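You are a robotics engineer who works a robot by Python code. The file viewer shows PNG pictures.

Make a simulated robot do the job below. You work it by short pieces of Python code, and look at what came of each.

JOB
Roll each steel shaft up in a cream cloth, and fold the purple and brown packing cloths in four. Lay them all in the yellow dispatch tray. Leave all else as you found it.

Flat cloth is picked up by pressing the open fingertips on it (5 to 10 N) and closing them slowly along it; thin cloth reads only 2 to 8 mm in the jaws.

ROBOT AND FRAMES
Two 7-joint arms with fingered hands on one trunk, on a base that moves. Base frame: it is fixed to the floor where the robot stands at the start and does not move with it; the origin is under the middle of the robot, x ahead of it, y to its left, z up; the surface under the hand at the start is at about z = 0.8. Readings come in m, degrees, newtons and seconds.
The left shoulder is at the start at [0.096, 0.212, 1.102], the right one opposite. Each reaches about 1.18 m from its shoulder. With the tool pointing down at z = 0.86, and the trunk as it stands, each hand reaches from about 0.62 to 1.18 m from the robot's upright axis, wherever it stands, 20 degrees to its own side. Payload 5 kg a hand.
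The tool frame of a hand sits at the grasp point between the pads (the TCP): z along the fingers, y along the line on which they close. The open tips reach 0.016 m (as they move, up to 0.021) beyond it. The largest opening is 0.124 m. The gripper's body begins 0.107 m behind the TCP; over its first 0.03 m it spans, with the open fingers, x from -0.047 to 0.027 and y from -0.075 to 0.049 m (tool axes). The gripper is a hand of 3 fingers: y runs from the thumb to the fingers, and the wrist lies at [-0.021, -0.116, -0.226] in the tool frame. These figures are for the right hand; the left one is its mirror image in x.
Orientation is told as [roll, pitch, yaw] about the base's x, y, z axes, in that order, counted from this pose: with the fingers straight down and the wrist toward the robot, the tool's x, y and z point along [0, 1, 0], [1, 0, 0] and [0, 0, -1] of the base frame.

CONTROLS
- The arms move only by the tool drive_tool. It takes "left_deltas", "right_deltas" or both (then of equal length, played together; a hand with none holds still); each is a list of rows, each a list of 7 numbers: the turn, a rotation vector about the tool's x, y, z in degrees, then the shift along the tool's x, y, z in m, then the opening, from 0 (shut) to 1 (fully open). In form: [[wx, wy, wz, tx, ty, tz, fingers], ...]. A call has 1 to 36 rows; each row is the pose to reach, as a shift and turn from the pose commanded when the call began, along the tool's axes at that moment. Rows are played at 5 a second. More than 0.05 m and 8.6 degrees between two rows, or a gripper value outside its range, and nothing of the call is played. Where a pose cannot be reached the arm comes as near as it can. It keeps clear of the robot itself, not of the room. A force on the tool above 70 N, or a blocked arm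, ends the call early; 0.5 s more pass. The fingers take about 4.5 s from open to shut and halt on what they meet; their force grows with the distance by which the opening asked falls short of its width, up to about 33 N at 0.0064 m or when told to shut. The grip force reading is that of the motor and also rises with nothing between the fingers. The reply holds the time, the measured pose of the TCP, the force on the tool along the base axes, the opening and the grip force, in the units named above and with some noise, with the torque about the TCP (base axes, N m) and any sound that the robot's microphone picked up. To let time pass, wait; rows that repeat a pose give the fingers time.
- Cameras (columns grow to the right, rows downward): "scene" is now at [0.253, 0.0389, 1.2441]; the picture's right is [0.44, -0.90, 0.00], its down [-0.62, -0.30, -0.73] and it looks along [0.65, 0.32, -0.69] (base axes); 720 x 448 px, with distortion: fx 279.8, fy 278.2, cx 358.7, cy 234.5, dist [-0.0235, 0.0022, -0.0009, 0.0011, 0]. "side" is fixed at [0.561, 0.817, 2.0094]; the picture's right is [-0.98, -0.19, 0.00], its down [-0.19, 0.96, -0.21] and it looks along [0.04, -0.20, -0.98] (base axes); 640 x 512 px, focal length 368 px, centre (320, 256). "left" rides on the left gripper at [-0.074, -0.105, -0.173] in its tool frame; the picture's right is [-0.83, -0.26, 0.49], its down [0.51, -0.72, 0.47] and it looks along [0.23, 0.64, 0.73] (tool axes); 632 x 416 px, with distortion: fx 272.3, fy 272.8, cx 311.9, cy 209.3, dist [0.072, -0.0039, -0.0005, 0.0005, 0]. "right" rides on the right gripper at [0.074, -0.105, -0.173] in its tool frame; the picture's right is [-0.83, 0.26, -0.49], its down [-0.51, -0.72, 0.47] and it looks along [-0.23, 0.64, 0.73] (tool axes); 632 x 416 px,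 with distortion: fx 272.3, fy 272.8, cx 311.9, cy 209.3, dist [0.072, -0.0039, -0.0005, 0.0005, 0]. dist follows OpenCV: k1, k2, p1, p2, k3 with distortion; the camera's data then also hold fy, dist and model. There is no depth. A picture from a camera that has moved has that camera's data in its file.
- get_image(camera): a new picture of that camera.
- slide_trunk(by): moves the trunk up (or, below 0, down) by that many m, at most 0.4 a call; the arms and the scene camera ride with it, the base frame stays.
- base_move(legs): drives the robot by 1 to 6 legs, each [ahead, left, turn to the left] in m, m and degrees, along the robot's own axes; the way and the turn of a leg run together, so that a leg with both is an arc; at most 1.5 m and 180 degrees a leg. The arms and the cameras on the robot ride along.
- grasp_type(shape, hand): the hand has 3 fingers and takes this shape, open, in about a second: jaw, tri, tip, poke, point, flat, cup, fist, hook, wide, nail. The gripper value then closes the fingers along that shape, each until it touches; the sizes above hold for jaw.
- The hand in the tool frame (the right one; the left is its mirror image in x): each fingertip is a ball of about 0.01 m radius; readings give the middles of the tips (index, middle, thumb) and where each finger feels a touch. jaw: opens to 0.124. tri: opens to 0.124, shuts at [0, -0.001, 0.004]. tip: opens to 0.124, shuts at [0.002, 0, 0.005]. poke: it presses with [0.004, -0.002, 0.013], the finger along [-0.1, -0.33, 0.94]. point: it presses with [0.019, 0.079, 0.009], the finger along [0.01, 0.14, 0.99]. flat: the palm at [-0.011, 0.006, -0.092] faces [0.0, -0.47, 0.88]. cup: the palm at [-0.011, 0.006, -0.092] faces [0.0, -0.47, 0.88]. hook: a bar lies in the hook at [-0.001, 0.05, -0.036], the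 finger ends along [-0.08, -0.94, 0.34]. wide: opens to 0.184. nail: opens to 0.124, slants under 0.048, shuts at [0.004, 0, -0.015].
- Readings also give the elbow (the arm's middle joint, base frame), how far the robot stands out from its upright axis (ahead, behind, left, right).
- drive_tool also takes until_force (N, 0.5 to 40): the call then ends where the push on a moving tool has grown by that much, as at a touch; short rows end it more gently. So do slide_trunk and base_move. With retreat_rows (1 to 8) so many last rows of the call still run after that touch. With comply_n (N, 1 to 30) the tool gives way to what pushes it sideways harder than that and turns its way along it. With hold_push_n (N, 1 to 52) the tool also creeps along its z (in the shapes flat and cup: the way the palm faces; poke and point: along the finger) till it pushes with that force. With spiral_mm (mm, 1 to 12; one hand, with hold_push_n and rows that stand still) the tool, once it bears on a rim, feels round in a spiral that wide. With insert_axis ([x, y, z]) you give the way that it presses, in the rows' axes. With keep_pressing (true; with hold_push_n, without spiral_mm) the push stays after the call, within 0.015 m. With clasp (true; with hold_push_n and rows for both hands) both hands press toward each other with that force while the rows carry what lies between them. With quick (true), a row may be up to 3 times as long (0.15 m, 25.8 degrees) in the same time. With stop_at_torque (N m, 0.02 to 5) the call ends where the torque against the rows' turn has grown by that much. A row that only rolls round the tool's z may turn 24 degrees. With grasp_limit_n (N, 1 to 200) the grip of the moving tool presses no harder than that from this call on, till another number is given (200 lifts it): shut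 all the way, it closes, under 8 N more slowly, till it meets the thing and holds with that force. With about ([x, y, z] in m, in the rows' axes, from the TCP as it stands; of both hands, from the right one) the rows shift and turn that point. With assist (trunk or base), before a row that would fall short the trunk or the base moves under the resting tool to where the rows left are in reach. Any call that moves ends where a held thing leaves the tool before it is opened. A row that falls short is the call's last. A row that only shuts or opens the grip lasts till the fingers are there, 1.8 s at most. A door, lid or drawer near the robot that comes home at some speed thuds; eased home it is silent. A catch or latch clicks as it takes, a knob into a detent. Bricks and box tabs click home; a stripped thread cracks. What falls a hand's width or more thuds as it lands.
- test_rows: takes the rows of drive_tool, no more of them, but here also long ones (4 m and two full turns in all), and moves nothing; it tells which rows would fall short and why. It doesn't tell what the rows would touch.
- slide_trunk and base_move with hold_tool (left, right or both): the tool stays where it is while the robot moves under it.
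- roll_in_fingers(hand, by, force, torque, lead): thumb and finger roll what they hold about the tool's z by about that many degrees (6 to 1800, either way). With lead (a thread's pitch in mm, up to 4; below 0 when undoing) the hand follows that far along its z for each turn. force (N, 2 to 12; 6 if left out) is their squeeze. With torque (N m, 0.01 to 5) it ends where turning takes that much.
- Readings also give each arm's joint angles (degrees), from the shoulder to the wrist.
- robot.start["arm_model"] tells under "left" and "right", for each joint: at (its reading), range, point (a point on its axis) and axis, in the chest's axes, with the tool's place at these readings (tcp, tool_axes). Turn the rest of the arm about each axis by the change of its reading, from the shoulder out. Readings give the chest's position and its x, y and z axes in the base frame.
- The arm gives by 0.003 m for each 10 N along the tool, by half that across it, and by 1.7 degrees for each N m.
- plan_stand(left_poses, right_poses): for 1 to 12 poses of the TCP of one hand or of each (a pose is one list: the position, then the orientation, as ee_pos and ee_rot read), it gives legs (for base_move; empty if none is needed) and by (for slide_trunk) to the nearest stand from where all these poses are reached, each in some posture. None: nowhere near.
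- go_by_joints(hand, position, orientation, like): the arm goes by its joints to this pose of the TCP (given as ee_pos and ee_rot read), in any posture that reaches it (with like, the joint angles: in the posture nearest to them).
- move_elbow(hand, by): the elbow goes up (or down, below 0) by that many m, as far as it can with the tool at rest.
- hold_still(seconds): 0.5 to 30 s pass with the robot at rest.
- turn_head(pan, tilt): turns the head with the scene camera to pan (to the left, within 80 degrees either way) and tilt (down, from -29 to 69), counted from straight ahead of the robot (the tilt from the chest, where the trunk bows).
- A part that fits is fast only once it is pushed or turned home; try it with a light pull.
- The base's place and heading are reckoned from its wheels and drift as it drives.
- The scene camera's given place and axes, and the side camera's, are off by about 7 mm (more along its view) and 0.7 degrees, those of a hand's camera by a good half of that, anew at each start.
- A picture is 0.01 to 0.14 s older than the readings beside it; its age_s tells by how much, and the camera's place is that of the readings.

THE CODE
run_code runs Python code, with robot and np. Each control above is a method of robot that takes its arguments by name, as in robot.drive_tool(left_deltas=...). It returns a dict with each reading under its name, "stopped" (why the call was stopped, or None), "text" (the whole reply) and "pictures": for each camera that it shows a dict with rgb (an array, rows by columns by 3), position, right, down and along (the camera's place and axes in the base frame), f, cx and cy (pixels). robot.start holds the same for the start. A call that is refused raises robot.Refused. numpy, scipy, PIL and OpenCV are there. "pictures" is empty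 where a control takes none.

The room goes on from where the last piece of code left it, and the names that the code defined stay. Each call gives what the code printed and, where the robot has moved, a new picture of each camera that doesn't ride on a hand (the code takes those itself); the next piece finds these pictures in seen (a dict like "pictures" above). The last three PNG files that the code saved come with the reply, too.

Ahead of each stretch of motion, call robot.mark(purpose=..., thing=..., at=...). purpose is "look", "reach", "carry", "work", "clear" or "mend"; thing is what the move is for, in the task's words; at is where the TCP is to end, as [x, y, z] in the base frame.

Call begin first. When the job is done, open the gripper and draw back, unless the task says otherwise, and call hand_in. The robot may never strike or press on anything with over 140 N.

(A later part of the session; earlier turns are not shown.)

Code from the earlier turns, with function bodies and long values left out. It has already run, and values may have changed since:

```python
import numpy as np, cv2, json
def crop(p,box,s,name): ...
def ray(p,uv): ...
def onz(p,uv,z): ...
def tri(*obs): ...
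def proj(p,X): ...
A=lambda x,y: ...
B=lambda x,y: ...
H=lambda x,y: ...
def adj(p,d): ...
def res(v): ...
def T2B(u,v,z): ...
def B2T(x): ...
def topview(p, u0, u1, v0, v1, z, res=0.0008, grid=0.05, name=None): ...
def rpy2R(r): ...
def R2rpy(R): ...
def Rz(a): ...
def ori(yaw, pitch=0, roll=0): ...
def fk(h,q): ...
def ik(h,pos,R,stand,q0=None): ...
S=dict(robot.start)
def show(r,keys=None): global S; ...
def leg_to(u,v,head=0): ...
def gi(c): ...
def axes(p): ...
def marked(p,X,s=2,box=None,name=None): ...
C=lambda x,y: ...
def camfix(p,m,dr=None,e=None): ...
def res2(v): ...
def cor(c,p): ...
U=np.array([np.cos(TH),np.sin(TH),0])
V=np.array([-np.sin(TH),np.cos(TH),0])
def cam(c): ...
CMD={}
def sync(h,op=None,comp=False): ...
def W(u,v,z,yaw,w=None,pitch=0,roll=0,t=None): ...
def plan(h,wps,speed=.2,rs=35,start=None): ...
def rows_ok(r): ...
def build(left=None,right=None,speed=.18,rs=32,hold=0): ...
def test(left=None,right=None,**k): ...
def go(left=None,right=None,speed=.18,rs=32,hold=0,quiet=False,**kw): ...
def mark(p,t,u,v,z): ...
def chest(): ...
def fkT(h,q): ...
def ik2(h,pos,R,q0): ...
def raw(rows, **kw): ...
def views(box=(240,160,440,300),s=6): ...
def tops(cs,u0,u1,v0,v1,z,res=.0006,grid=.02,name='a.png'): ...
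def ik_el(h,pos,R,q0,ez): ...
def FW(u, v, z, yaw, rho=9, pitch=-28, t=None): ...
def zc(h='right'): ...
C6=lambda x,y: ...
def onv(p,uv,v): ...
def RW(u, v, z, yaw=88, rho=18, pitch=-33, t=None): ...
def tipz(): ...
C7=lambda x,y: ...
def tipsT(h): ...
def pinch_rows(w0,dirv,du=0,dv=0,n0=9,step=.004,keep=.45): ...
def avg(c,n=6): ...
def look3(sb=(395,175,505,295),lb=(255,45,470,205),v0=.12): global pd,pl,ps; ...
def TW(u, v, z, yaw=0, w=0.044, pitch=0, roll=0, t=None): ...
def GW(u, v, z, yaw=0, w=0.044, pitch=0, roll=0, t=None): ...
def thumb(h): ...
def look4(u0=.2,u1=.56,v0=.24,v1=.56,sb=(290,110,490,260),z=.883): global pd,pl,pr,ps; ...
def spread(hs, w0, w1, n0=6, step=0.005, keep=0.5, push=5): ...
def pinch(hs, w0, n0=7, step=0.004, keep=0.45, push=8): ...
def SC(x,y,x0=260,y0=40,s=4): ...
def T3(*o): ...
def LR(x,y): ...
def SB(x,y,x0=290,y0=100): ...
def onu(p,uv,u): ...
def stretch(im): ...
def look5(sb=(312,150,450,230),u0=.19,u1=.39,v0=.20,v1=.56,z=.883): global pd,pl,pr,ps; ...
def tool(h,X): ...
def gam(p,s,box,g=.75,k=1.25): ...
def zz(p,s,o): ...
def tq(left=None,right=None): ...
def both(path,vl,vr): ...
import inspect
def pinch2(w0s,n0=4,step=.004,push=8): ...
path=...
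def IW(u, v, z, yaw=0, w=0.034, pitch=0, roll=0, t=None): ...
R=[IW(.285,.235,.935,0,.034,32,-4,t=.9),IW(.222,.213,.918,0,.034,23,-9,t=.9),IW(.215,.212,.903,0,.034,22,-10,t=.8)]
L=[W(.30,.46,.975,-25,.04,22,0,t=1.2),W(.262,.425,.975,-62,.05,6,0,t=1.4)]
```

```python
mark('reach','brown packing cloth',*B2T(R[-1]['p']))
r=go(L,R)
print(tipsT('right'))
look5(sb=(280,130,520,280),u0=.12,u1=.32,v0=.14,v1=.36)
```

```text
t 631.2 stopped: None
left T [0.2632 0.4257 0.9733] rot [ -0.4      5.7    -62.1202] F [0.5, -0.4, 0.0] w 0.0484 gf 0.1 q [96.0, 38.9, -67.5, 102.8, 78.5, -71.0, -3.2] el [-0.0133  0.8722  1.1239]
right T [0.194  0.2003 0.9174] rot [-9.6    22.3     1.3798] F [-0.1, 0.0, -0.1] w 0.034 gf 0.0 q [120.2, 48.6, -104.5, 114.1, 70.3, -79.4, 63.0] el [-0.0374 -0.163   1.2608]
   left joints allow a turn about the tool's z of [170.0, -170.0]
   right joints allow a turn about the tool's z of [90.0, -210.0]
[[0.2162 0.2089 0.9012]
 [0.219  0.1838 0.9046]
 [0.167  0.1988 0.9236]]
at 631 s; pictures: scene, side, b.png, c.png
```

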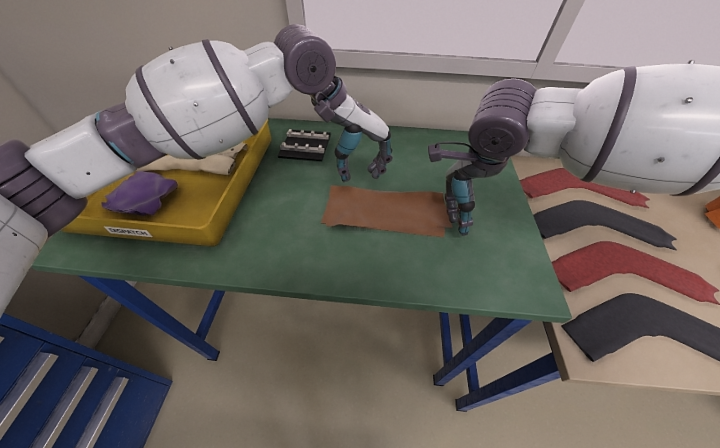

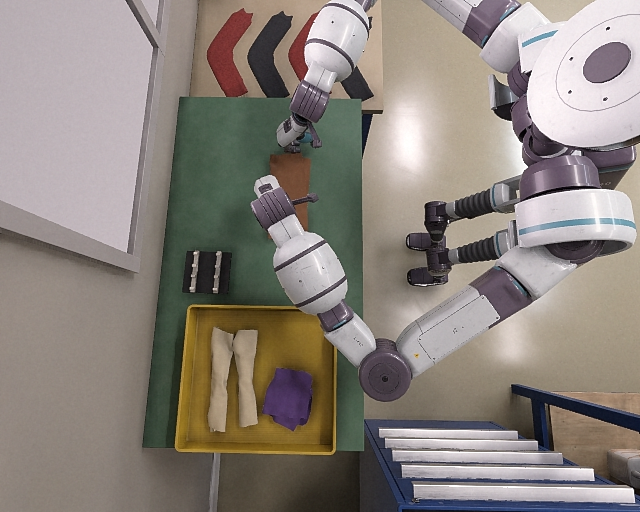

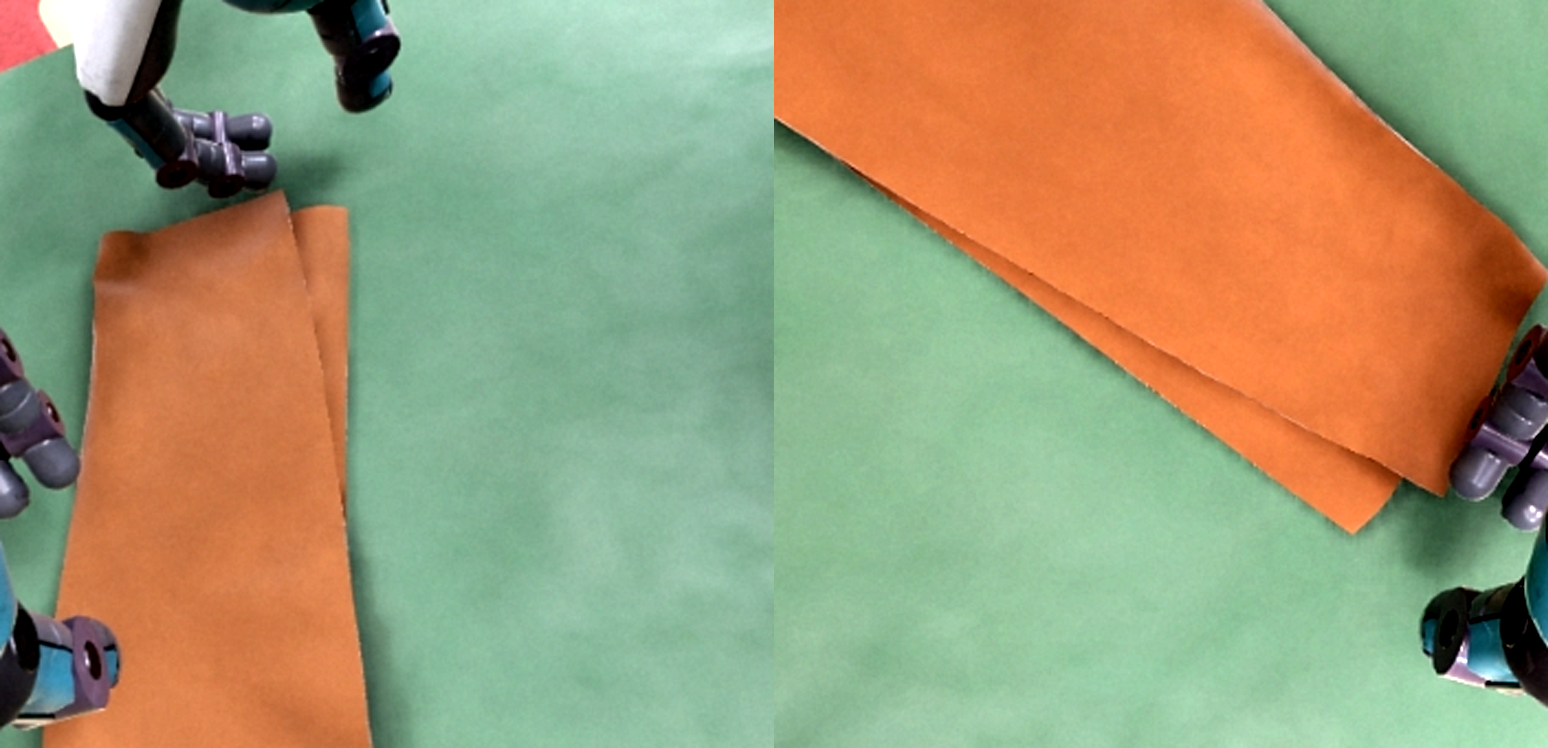

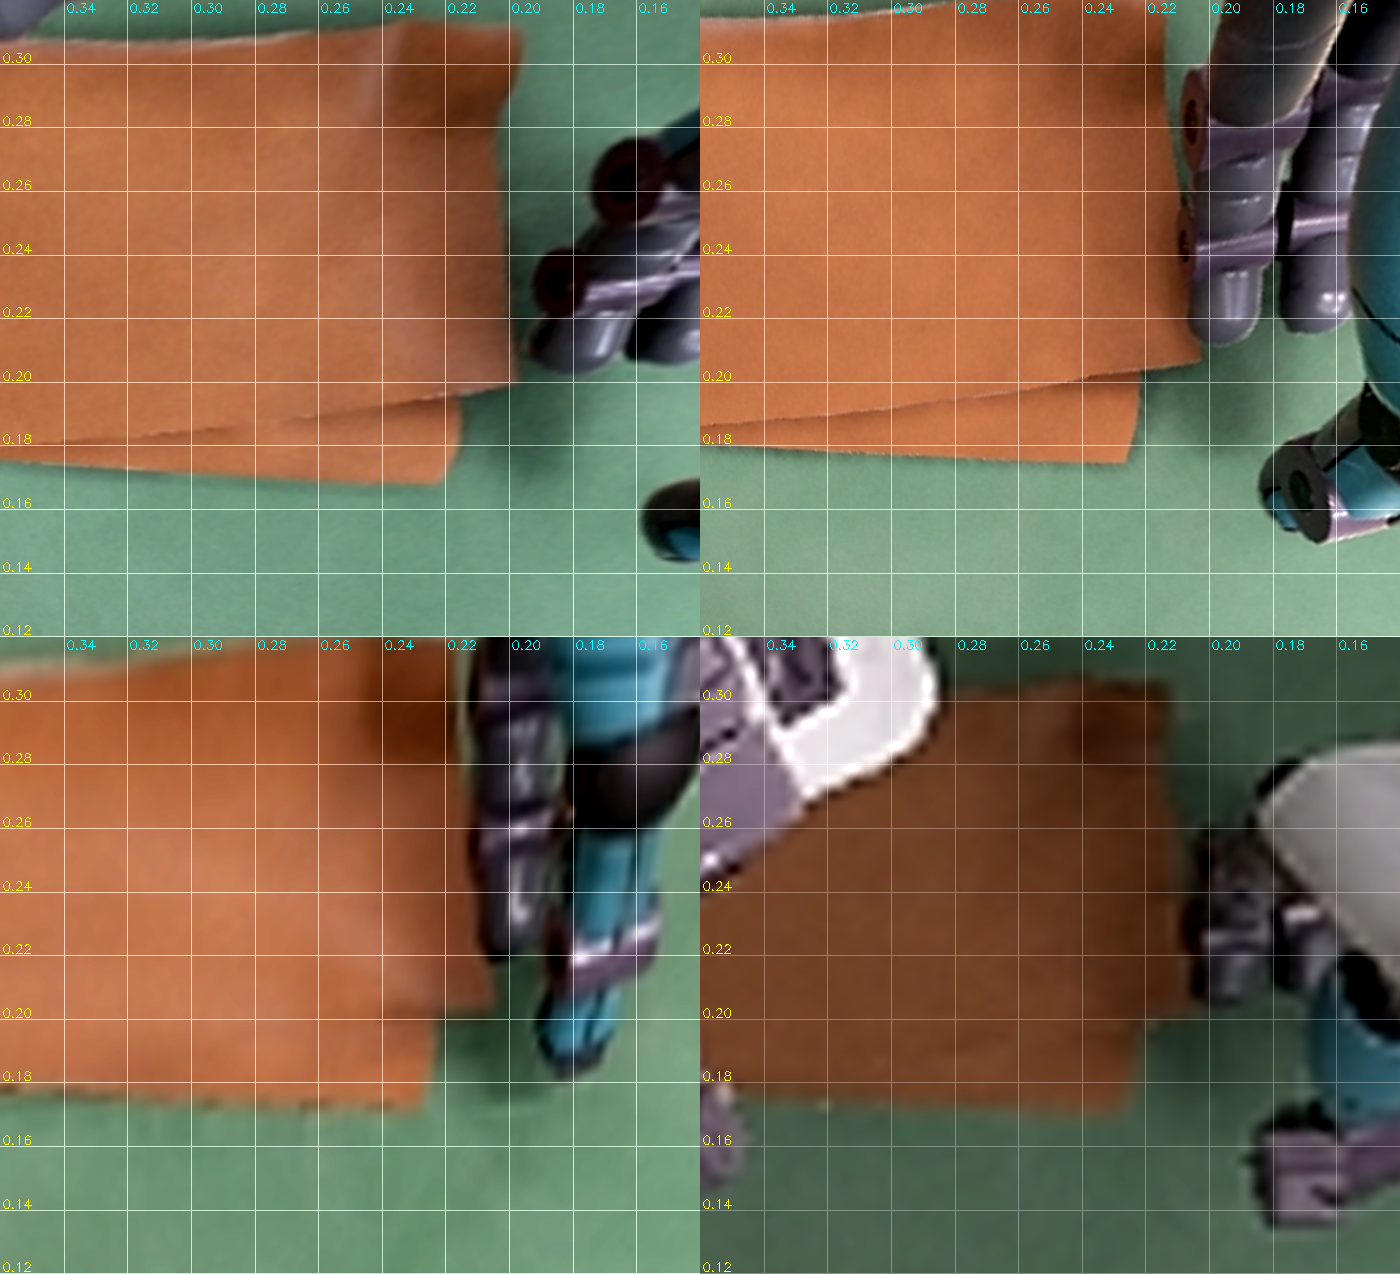

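```python
mark('work','brown packing cloth',.165,.215,.906)
r=go(right=[IW(.216,.2195,.8985,0,.034,22,-10,t=.6),IW(.216,.220,.886,0,.034,22,-10,t=1.0)],until_force=2.5)
print(tipsT('right'))
look5(sb=(280,130,520,280),u0=.12,u1=.32,v0=.14,v1=.36)
```

```text
t 633.3 stopped: stopped in row 8 (right hand): the force on the tool changed by as much as was asked; the commanded pose now lies on the row's line, as far along as the tool got
left T [0.2629 0.4261 0.9734] rot [ -0.6      5.8    -62.0202] F [0.4, -0.7, 0.0] w 0.0486 gf 0.0 q [96.0, 38.9, -67.5, 102.7, 78.6, -71.1, -3.1] el [-0.0133  0.8722  1.1239]
right T [0.1955 0.2084 0.9077] rot [-9.6    22.3     1.3798] F [-0.2, 0.8, 1.8] w 0.0329 gf 0.1 q [119.1, 47.6, -104.4, 113.5, 69.4, -79.1, 63.7] el [-0.0313 -0.157   1.2549]
   right joints allow a turn about the tool's z of [80.0, -210.0]
   stopped in row 8 (right hand) the force on the tool changed by as much as was asked; the commanded pose now lies on the row's line, as far along as the tool got
[[0.2166 0.216  0.8924]
 [0.2205 0.1919 0.8949]
 [0.1685 0.2068 0.9139]]
at 633 s; pictures: scene, side, b.png, c.png
```

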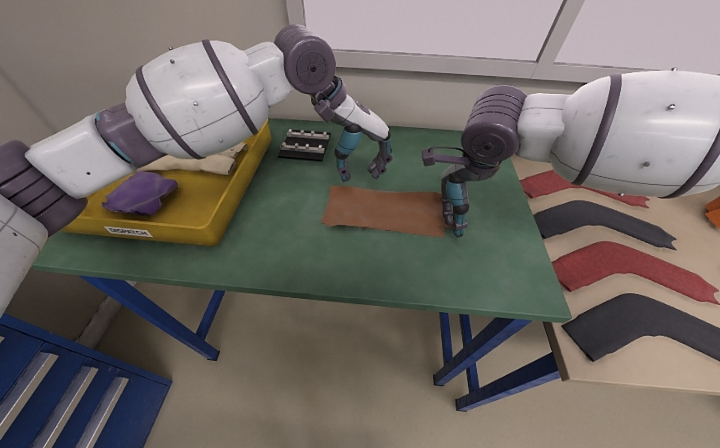

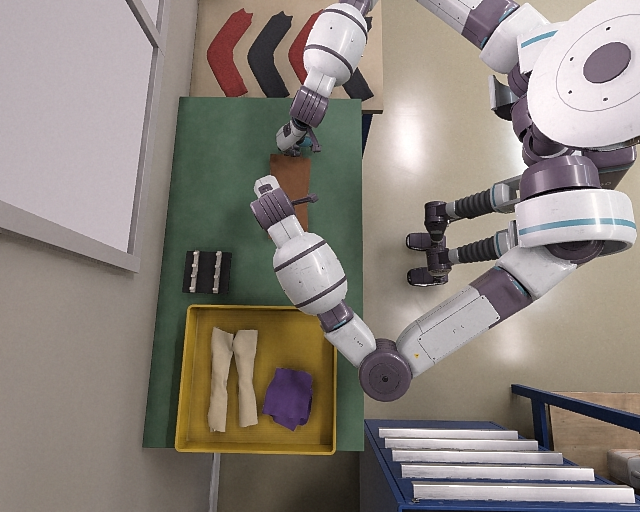

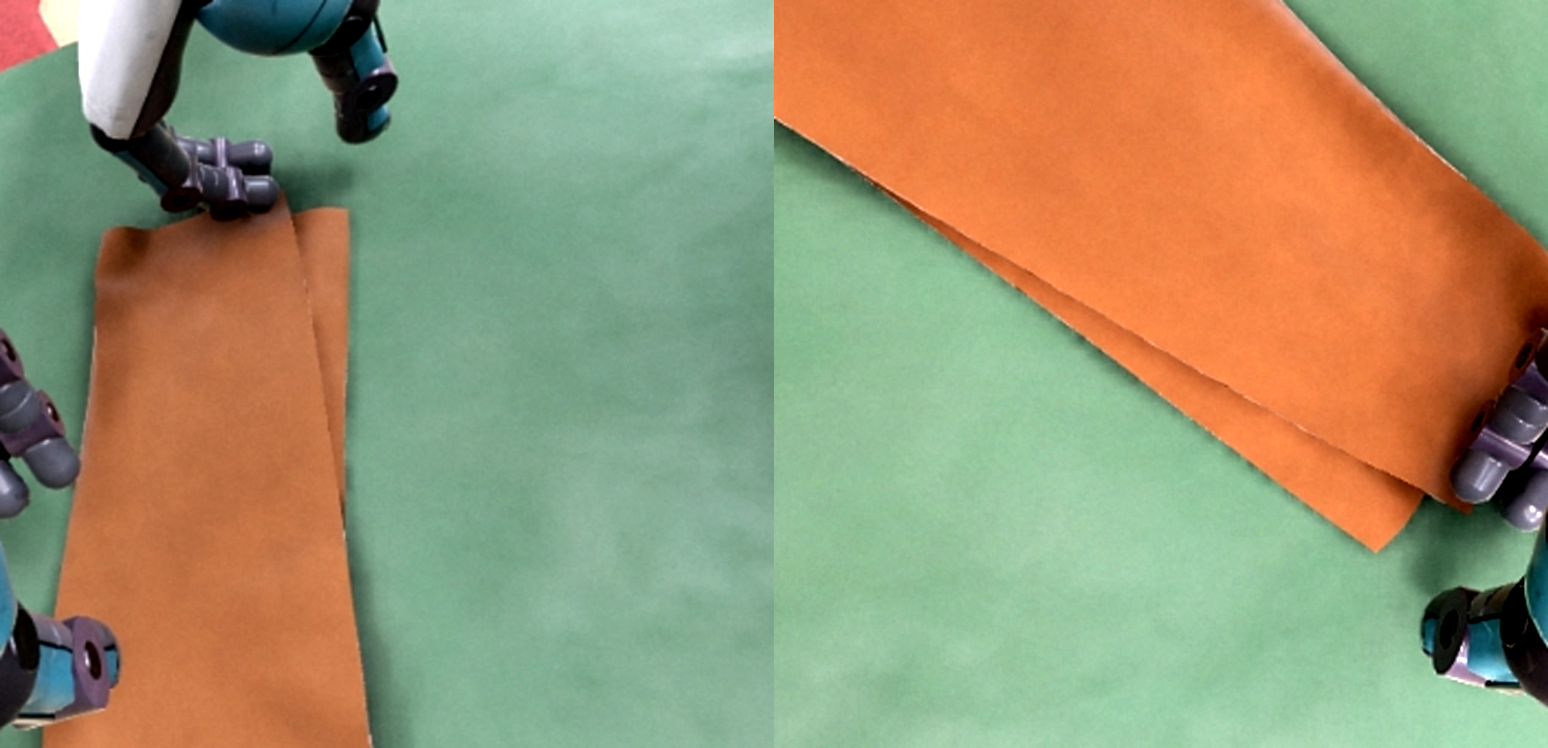

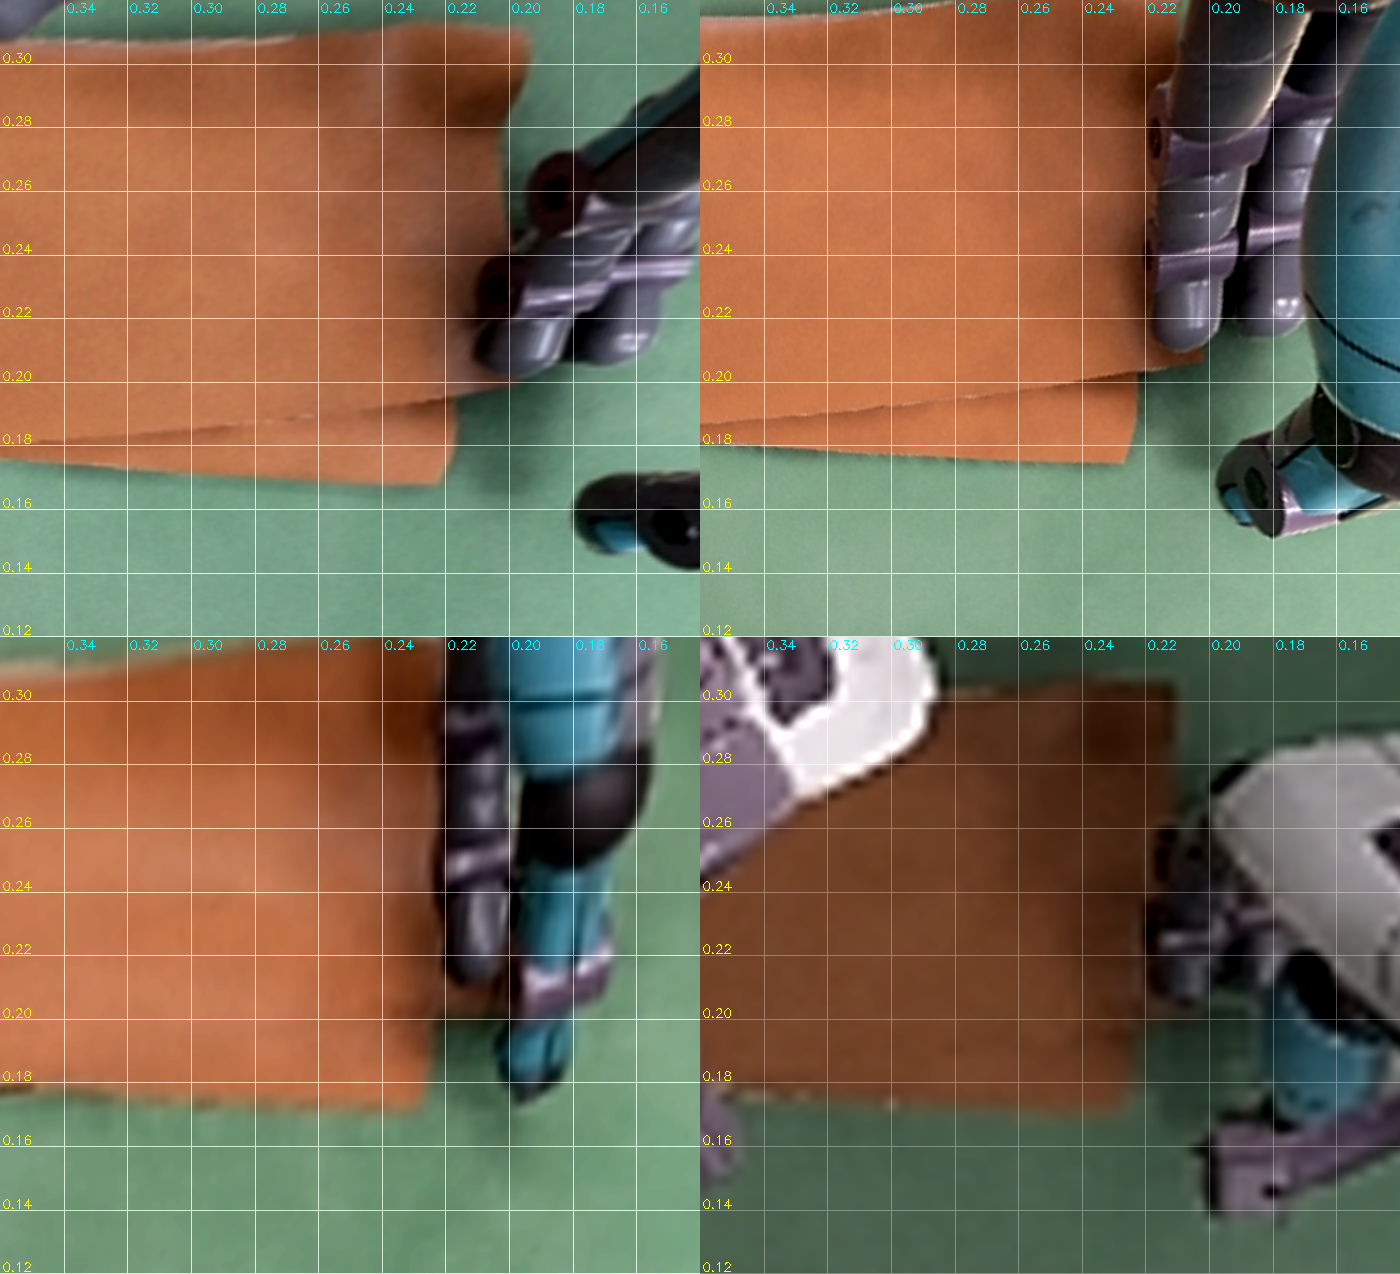

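```python
p0,R0,o0=CMD['right']
d=R0.T@(U*(-.032)+V*.006)
rows=[[0,0,0]+list(map(float,d*s))+[float(o0)] for s in (0,.08,.22,.40,.58,.76,.9,1,1)]
r=robot.drive_tool(right_deltas=rows,hold_push_n=3);show(r);sync('right',comp=True);CMD['right'][1]=R0
print(tipsT('right'))
look5(sb=(280,130,520,280),u0=.12,u1=.40,v0=.18,v1=.56)
```

```text
t 635.6 stopped: None
left T [0.263  0.426  0.9734] rot [ -0.6      5.8    -62.0202] F [0.4, -0.6, -0.1] w 0.0486 gf 0.0 q [96.0, 38.9, -67.5, 102.7, 78.6, -71.1, -3.1] el [-0.0133  0.8722  1.1239]
right T [0.1631 0.2135 0.9074] rot [-9.6    22.2     1.3798] F [0.6, 0.1, 2.4] w 0.0338 gf 0.1 q [118.6, 48.9, -104.1, 118.4, 68.2, -80.6, 67.2] el [-0.0389 -0.1648  1.2521]
   right_touch [[0.0146, 0.0264, 0.0157], None, None]
   right joints allow a turn about the tool's z of [90.0, -210.0]
[[0.1746 0.2234 0.8836]
 [0.1849 0.1997 0.8876]
 [0.1413 0.2085 0.9238]]
at 636 s; pictures: scene, side, b.png, c.png
```

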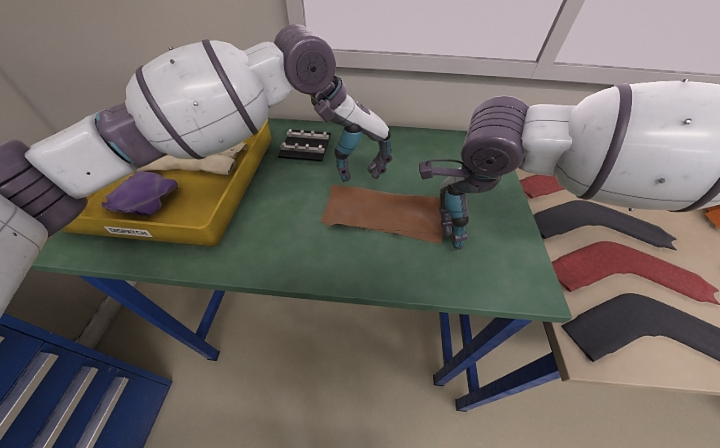

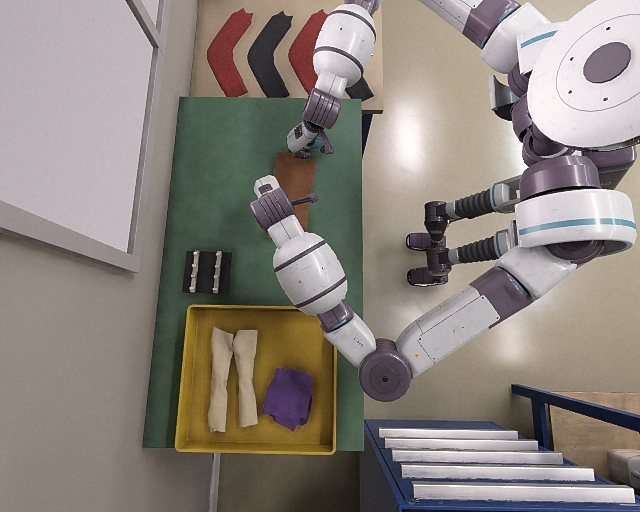

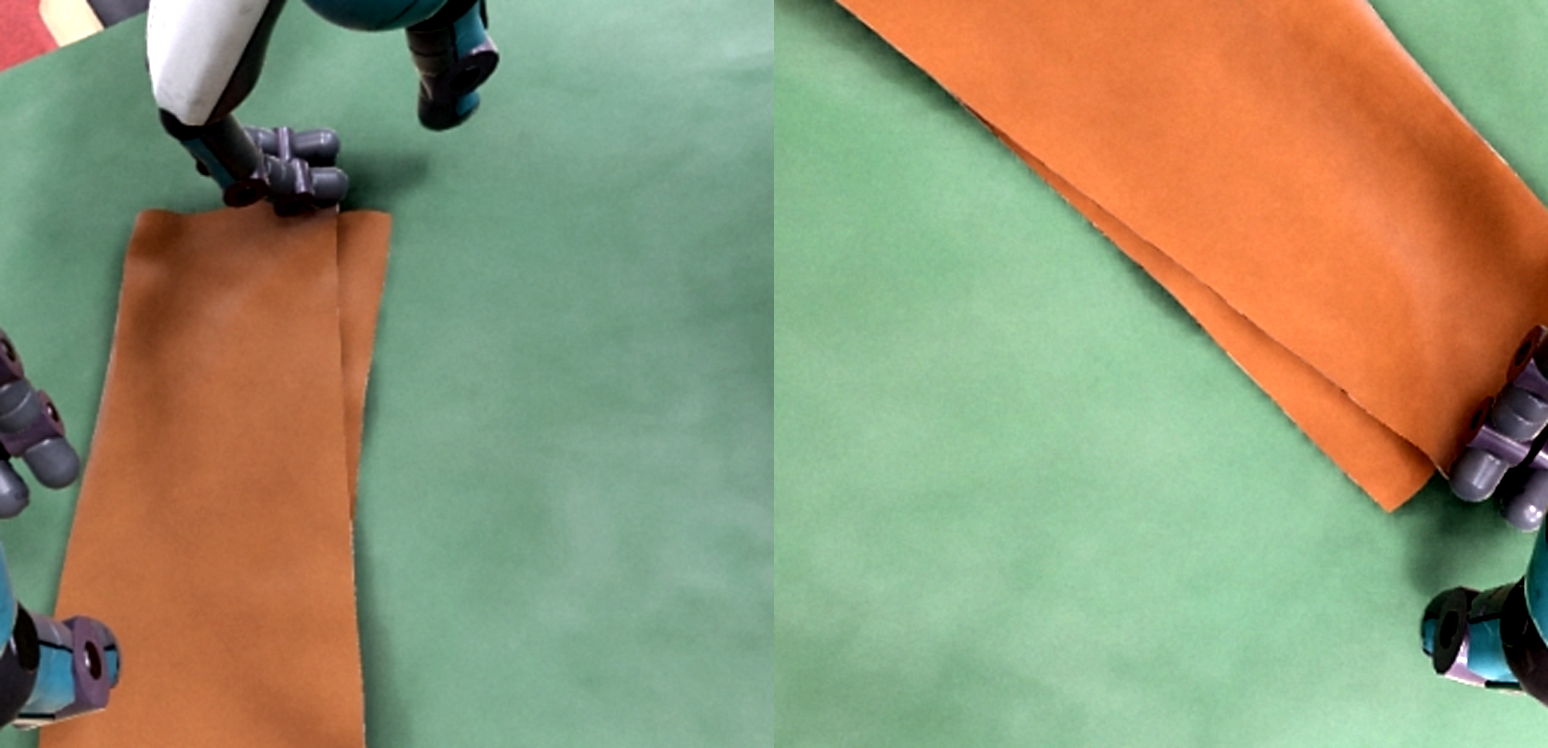

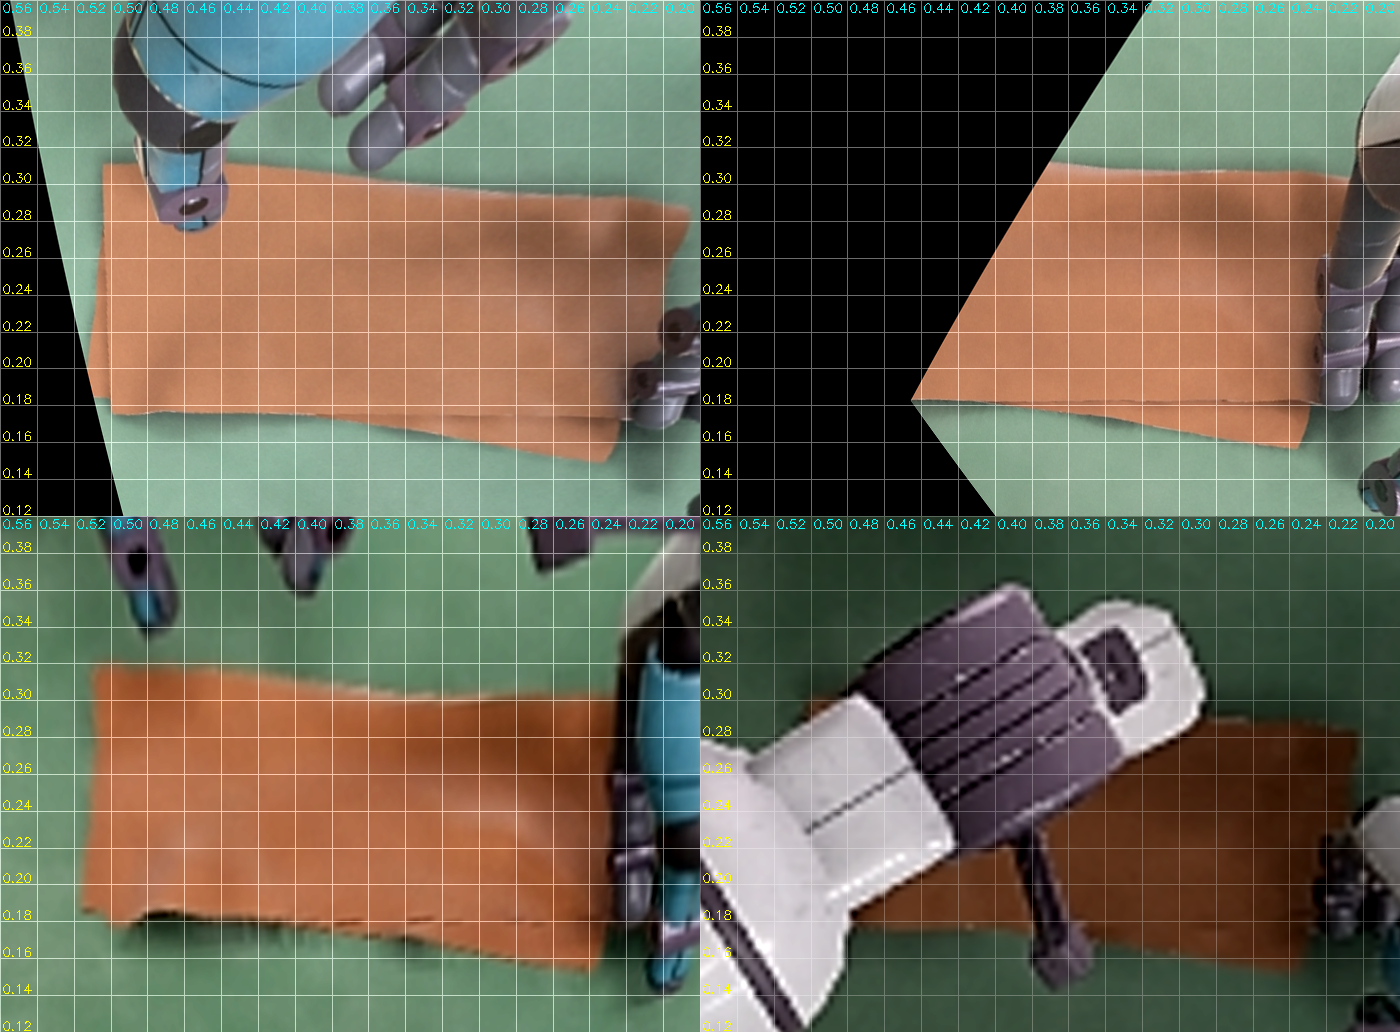

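```python
mark('reach','brown packing cloth',.236,.357,.9005)
R=[W(.168,.209,.932,0,.034,20,-9,t=.7),W(.215,.14,1.0,0,.05,10,-3,t=1.3),W(.25,.09,1.04,0,.06,0,0,t=1.0)]
L=[W(.255,.410,.972,-72,.05,3,0,t=.7),W(.239,.365,.945,-92,.05,-1,0,t=1.3),W(.236,.358,.918,-94,.05,-1.5,0,t=1.0)]
print(tq(L,R))
r=go(L,R)
print(tipsT('left'))
look5(sb=(280,130,520,280),u0=.12,u1=.36,v0=.18,v1=.56)
```

```text
18 every row is in reach
t 639.7 stopped: None
left T [0.2376 0.3586 0.917 ] rot [-10.7     20.3    -83.8202] F [1.3, -1.2, -0.1] w 0.0488 gf 0.0 q [97.5, 23.9, -73.4, 87.5, 87.2, -85.4, -18.7] el [0.0437 0.76   1.114 ]
right T [0.2531 0.091  1.0398] rot [-10.1     22.2     11.5798] F [-0.4, 0.1, -0.1] w 0.0585 gf 0.1 q [126.1, 56.3, -97.5, 105.4, 79.6, -82.2, 33.7] el [-0.089  -0.2057  1.2949]
   left joints allow a turn about the tool's z of [130.0, -170.0]
   right joints allow a turn about the tool's z of [140.0, -150.0]
!! off left [ 0.0015  0.0009 -0.001 ] 26.94852075047209
!! off right [ 0.0029  0.0015 -0.0002] 27.76619487891736
[[0.2331 0.3334 0.8922]
 [0.2556 0.3443 0.8859]
 [0.2299 0.3859 0.9381]]
at 640 s; pictures: scene, side, b.png, c.png
```

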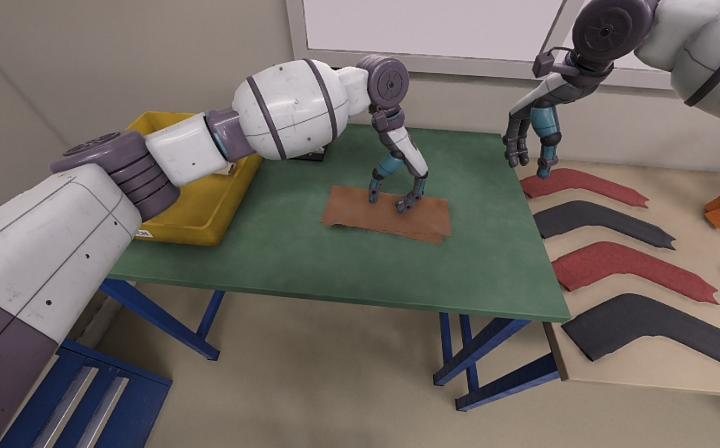

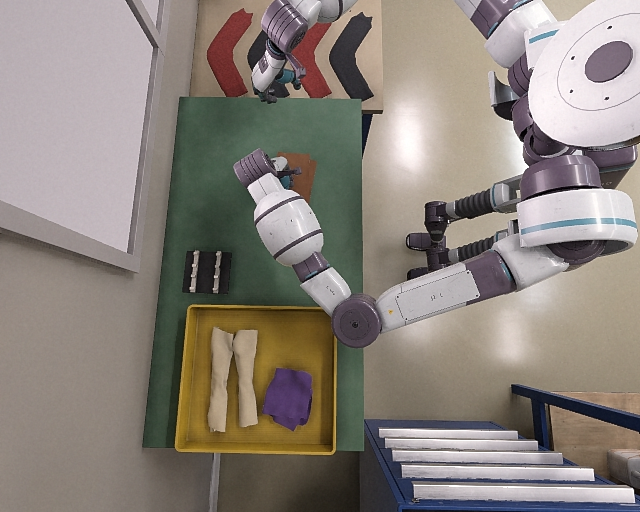

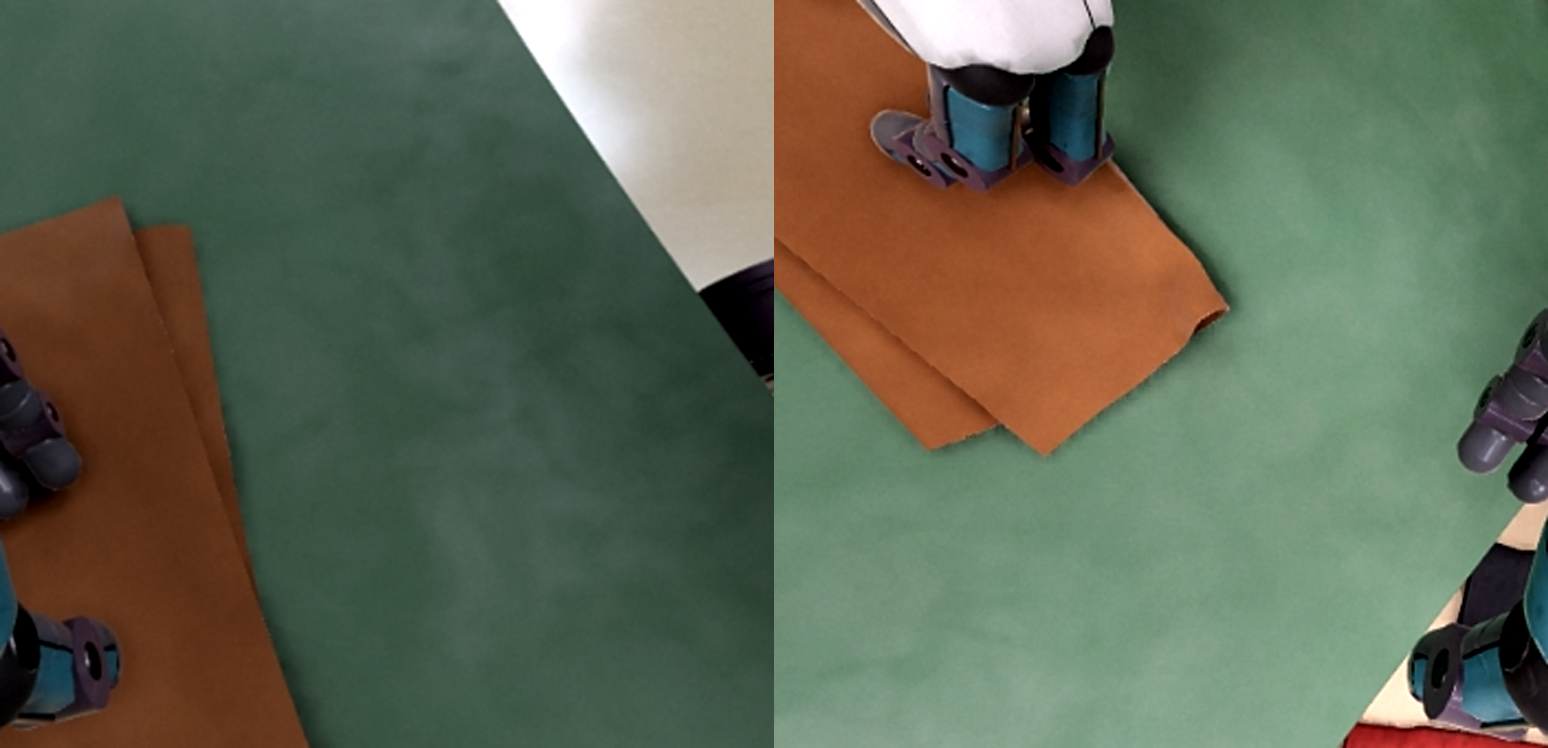

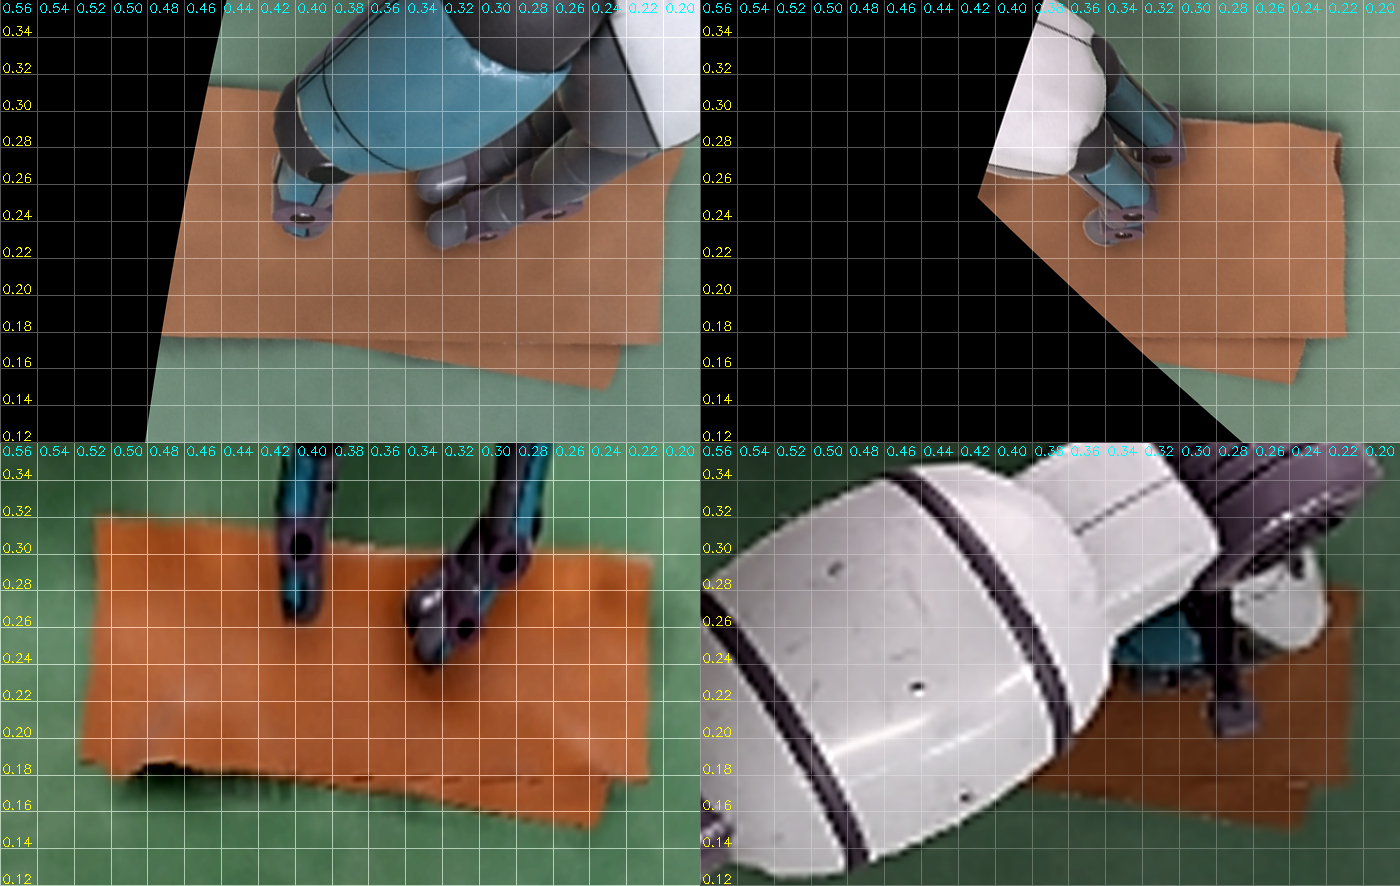

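```python
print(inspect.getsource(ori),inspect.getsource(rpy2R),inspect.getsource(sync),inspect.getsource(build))
R0=np.array([[0,1,0],[1,0,0],[0,0,-1.]]).T
for h in('left','right'):
    print(h,'old CMD',CMD[h][1].round(3).tolist())
    print(rpy2R(S[h+'_ee_rot']).round(3).tolist(), tipsT(h))
```

```text
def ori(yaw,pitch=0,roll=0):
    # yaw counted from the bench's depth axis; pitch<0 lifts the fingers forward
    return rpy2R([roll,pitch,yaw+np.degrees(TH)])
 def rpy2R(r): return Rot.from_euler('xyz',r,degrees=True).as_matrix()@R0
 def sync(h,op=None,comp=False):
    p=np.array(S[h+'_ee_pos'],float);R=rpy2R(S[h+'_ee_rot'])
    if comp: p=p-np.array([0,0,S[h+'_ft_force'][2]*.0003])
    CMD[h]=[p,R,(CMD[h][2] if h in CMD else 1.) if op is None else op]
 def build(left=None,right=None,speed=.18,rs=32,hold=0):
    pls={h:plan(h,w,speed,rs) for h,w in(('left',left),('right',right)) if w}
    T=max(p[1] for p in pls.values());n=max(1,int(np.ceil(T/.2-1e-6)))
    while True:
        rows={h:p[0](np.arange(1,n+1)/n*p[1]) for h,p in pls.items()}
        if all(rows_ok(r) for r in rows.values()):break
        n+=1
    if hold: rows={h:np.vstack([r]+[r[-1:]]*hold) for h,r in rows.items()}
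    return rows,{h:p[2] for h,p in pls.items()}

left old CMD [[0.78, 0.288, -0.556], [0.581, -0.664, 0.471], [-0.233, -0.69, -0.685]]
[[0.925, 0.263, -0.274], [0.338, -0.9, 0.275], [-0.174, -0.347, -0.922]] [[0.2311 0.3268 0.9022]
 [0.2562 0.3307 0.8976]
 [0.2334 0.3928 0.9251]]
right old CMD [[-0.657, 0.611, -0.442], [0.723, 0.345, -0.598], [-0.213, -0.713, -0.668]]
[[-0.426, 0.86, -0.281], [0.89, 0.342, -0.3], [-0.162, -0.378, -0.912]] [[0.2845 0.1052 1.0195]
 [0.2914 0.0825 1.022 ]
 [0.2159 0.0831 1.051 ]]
at 640 s; pictures: none, as the robot has not moved
```

```python
sync('left');sync('right')
mark('reach','brown packing cloth',.235,.359,.9005)
L=[W(.236,.359,.915,-91.5,.05,3,-2,t=1.0),W(.235,.359,.9005,-93.5,.05,-1.5,0,t=.8)]
print(tq(L))
r=go(L)
print(tipsT('left'))
look5(sb=(280,130,520,280),u0=.12,u1=.36,v0=.18,v1=.56)
```

```text
9 every row is in reach
t 641.9 stopped: None
left T [0.2347 0.3588 0.9003] rot [  0.1     -1.9    -93.6202] F [0.3, -0.3, 0.4] w 0.0488 gf 0.0 q [87.4, 32.2, -65.8, 95.6, 90.9, -68.8, -40.4] el [-0.0097  0.8246  1.063 ]
right T [0.2535 0.0909 1.0393] rot [-10.1     22.3     11.5798] F [-0.3, 0.3, 0.1] w 0.0585 gf 0.0 q [126.4, 56.2, -98.6, 105.3, 79.8, -81.6, 33.8] el [-0.0887 -0.2045  1.3   ]
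   left joints allow a turn about the tool's z of [150.0, -190.0]
[[0.2235 0.3252 0.8965]
 [0.2492 0.3231 0.8966]
 [0.237  0.3944 0.8945]]
at 642 s; pictures: scene, side, b.png, c.png
```

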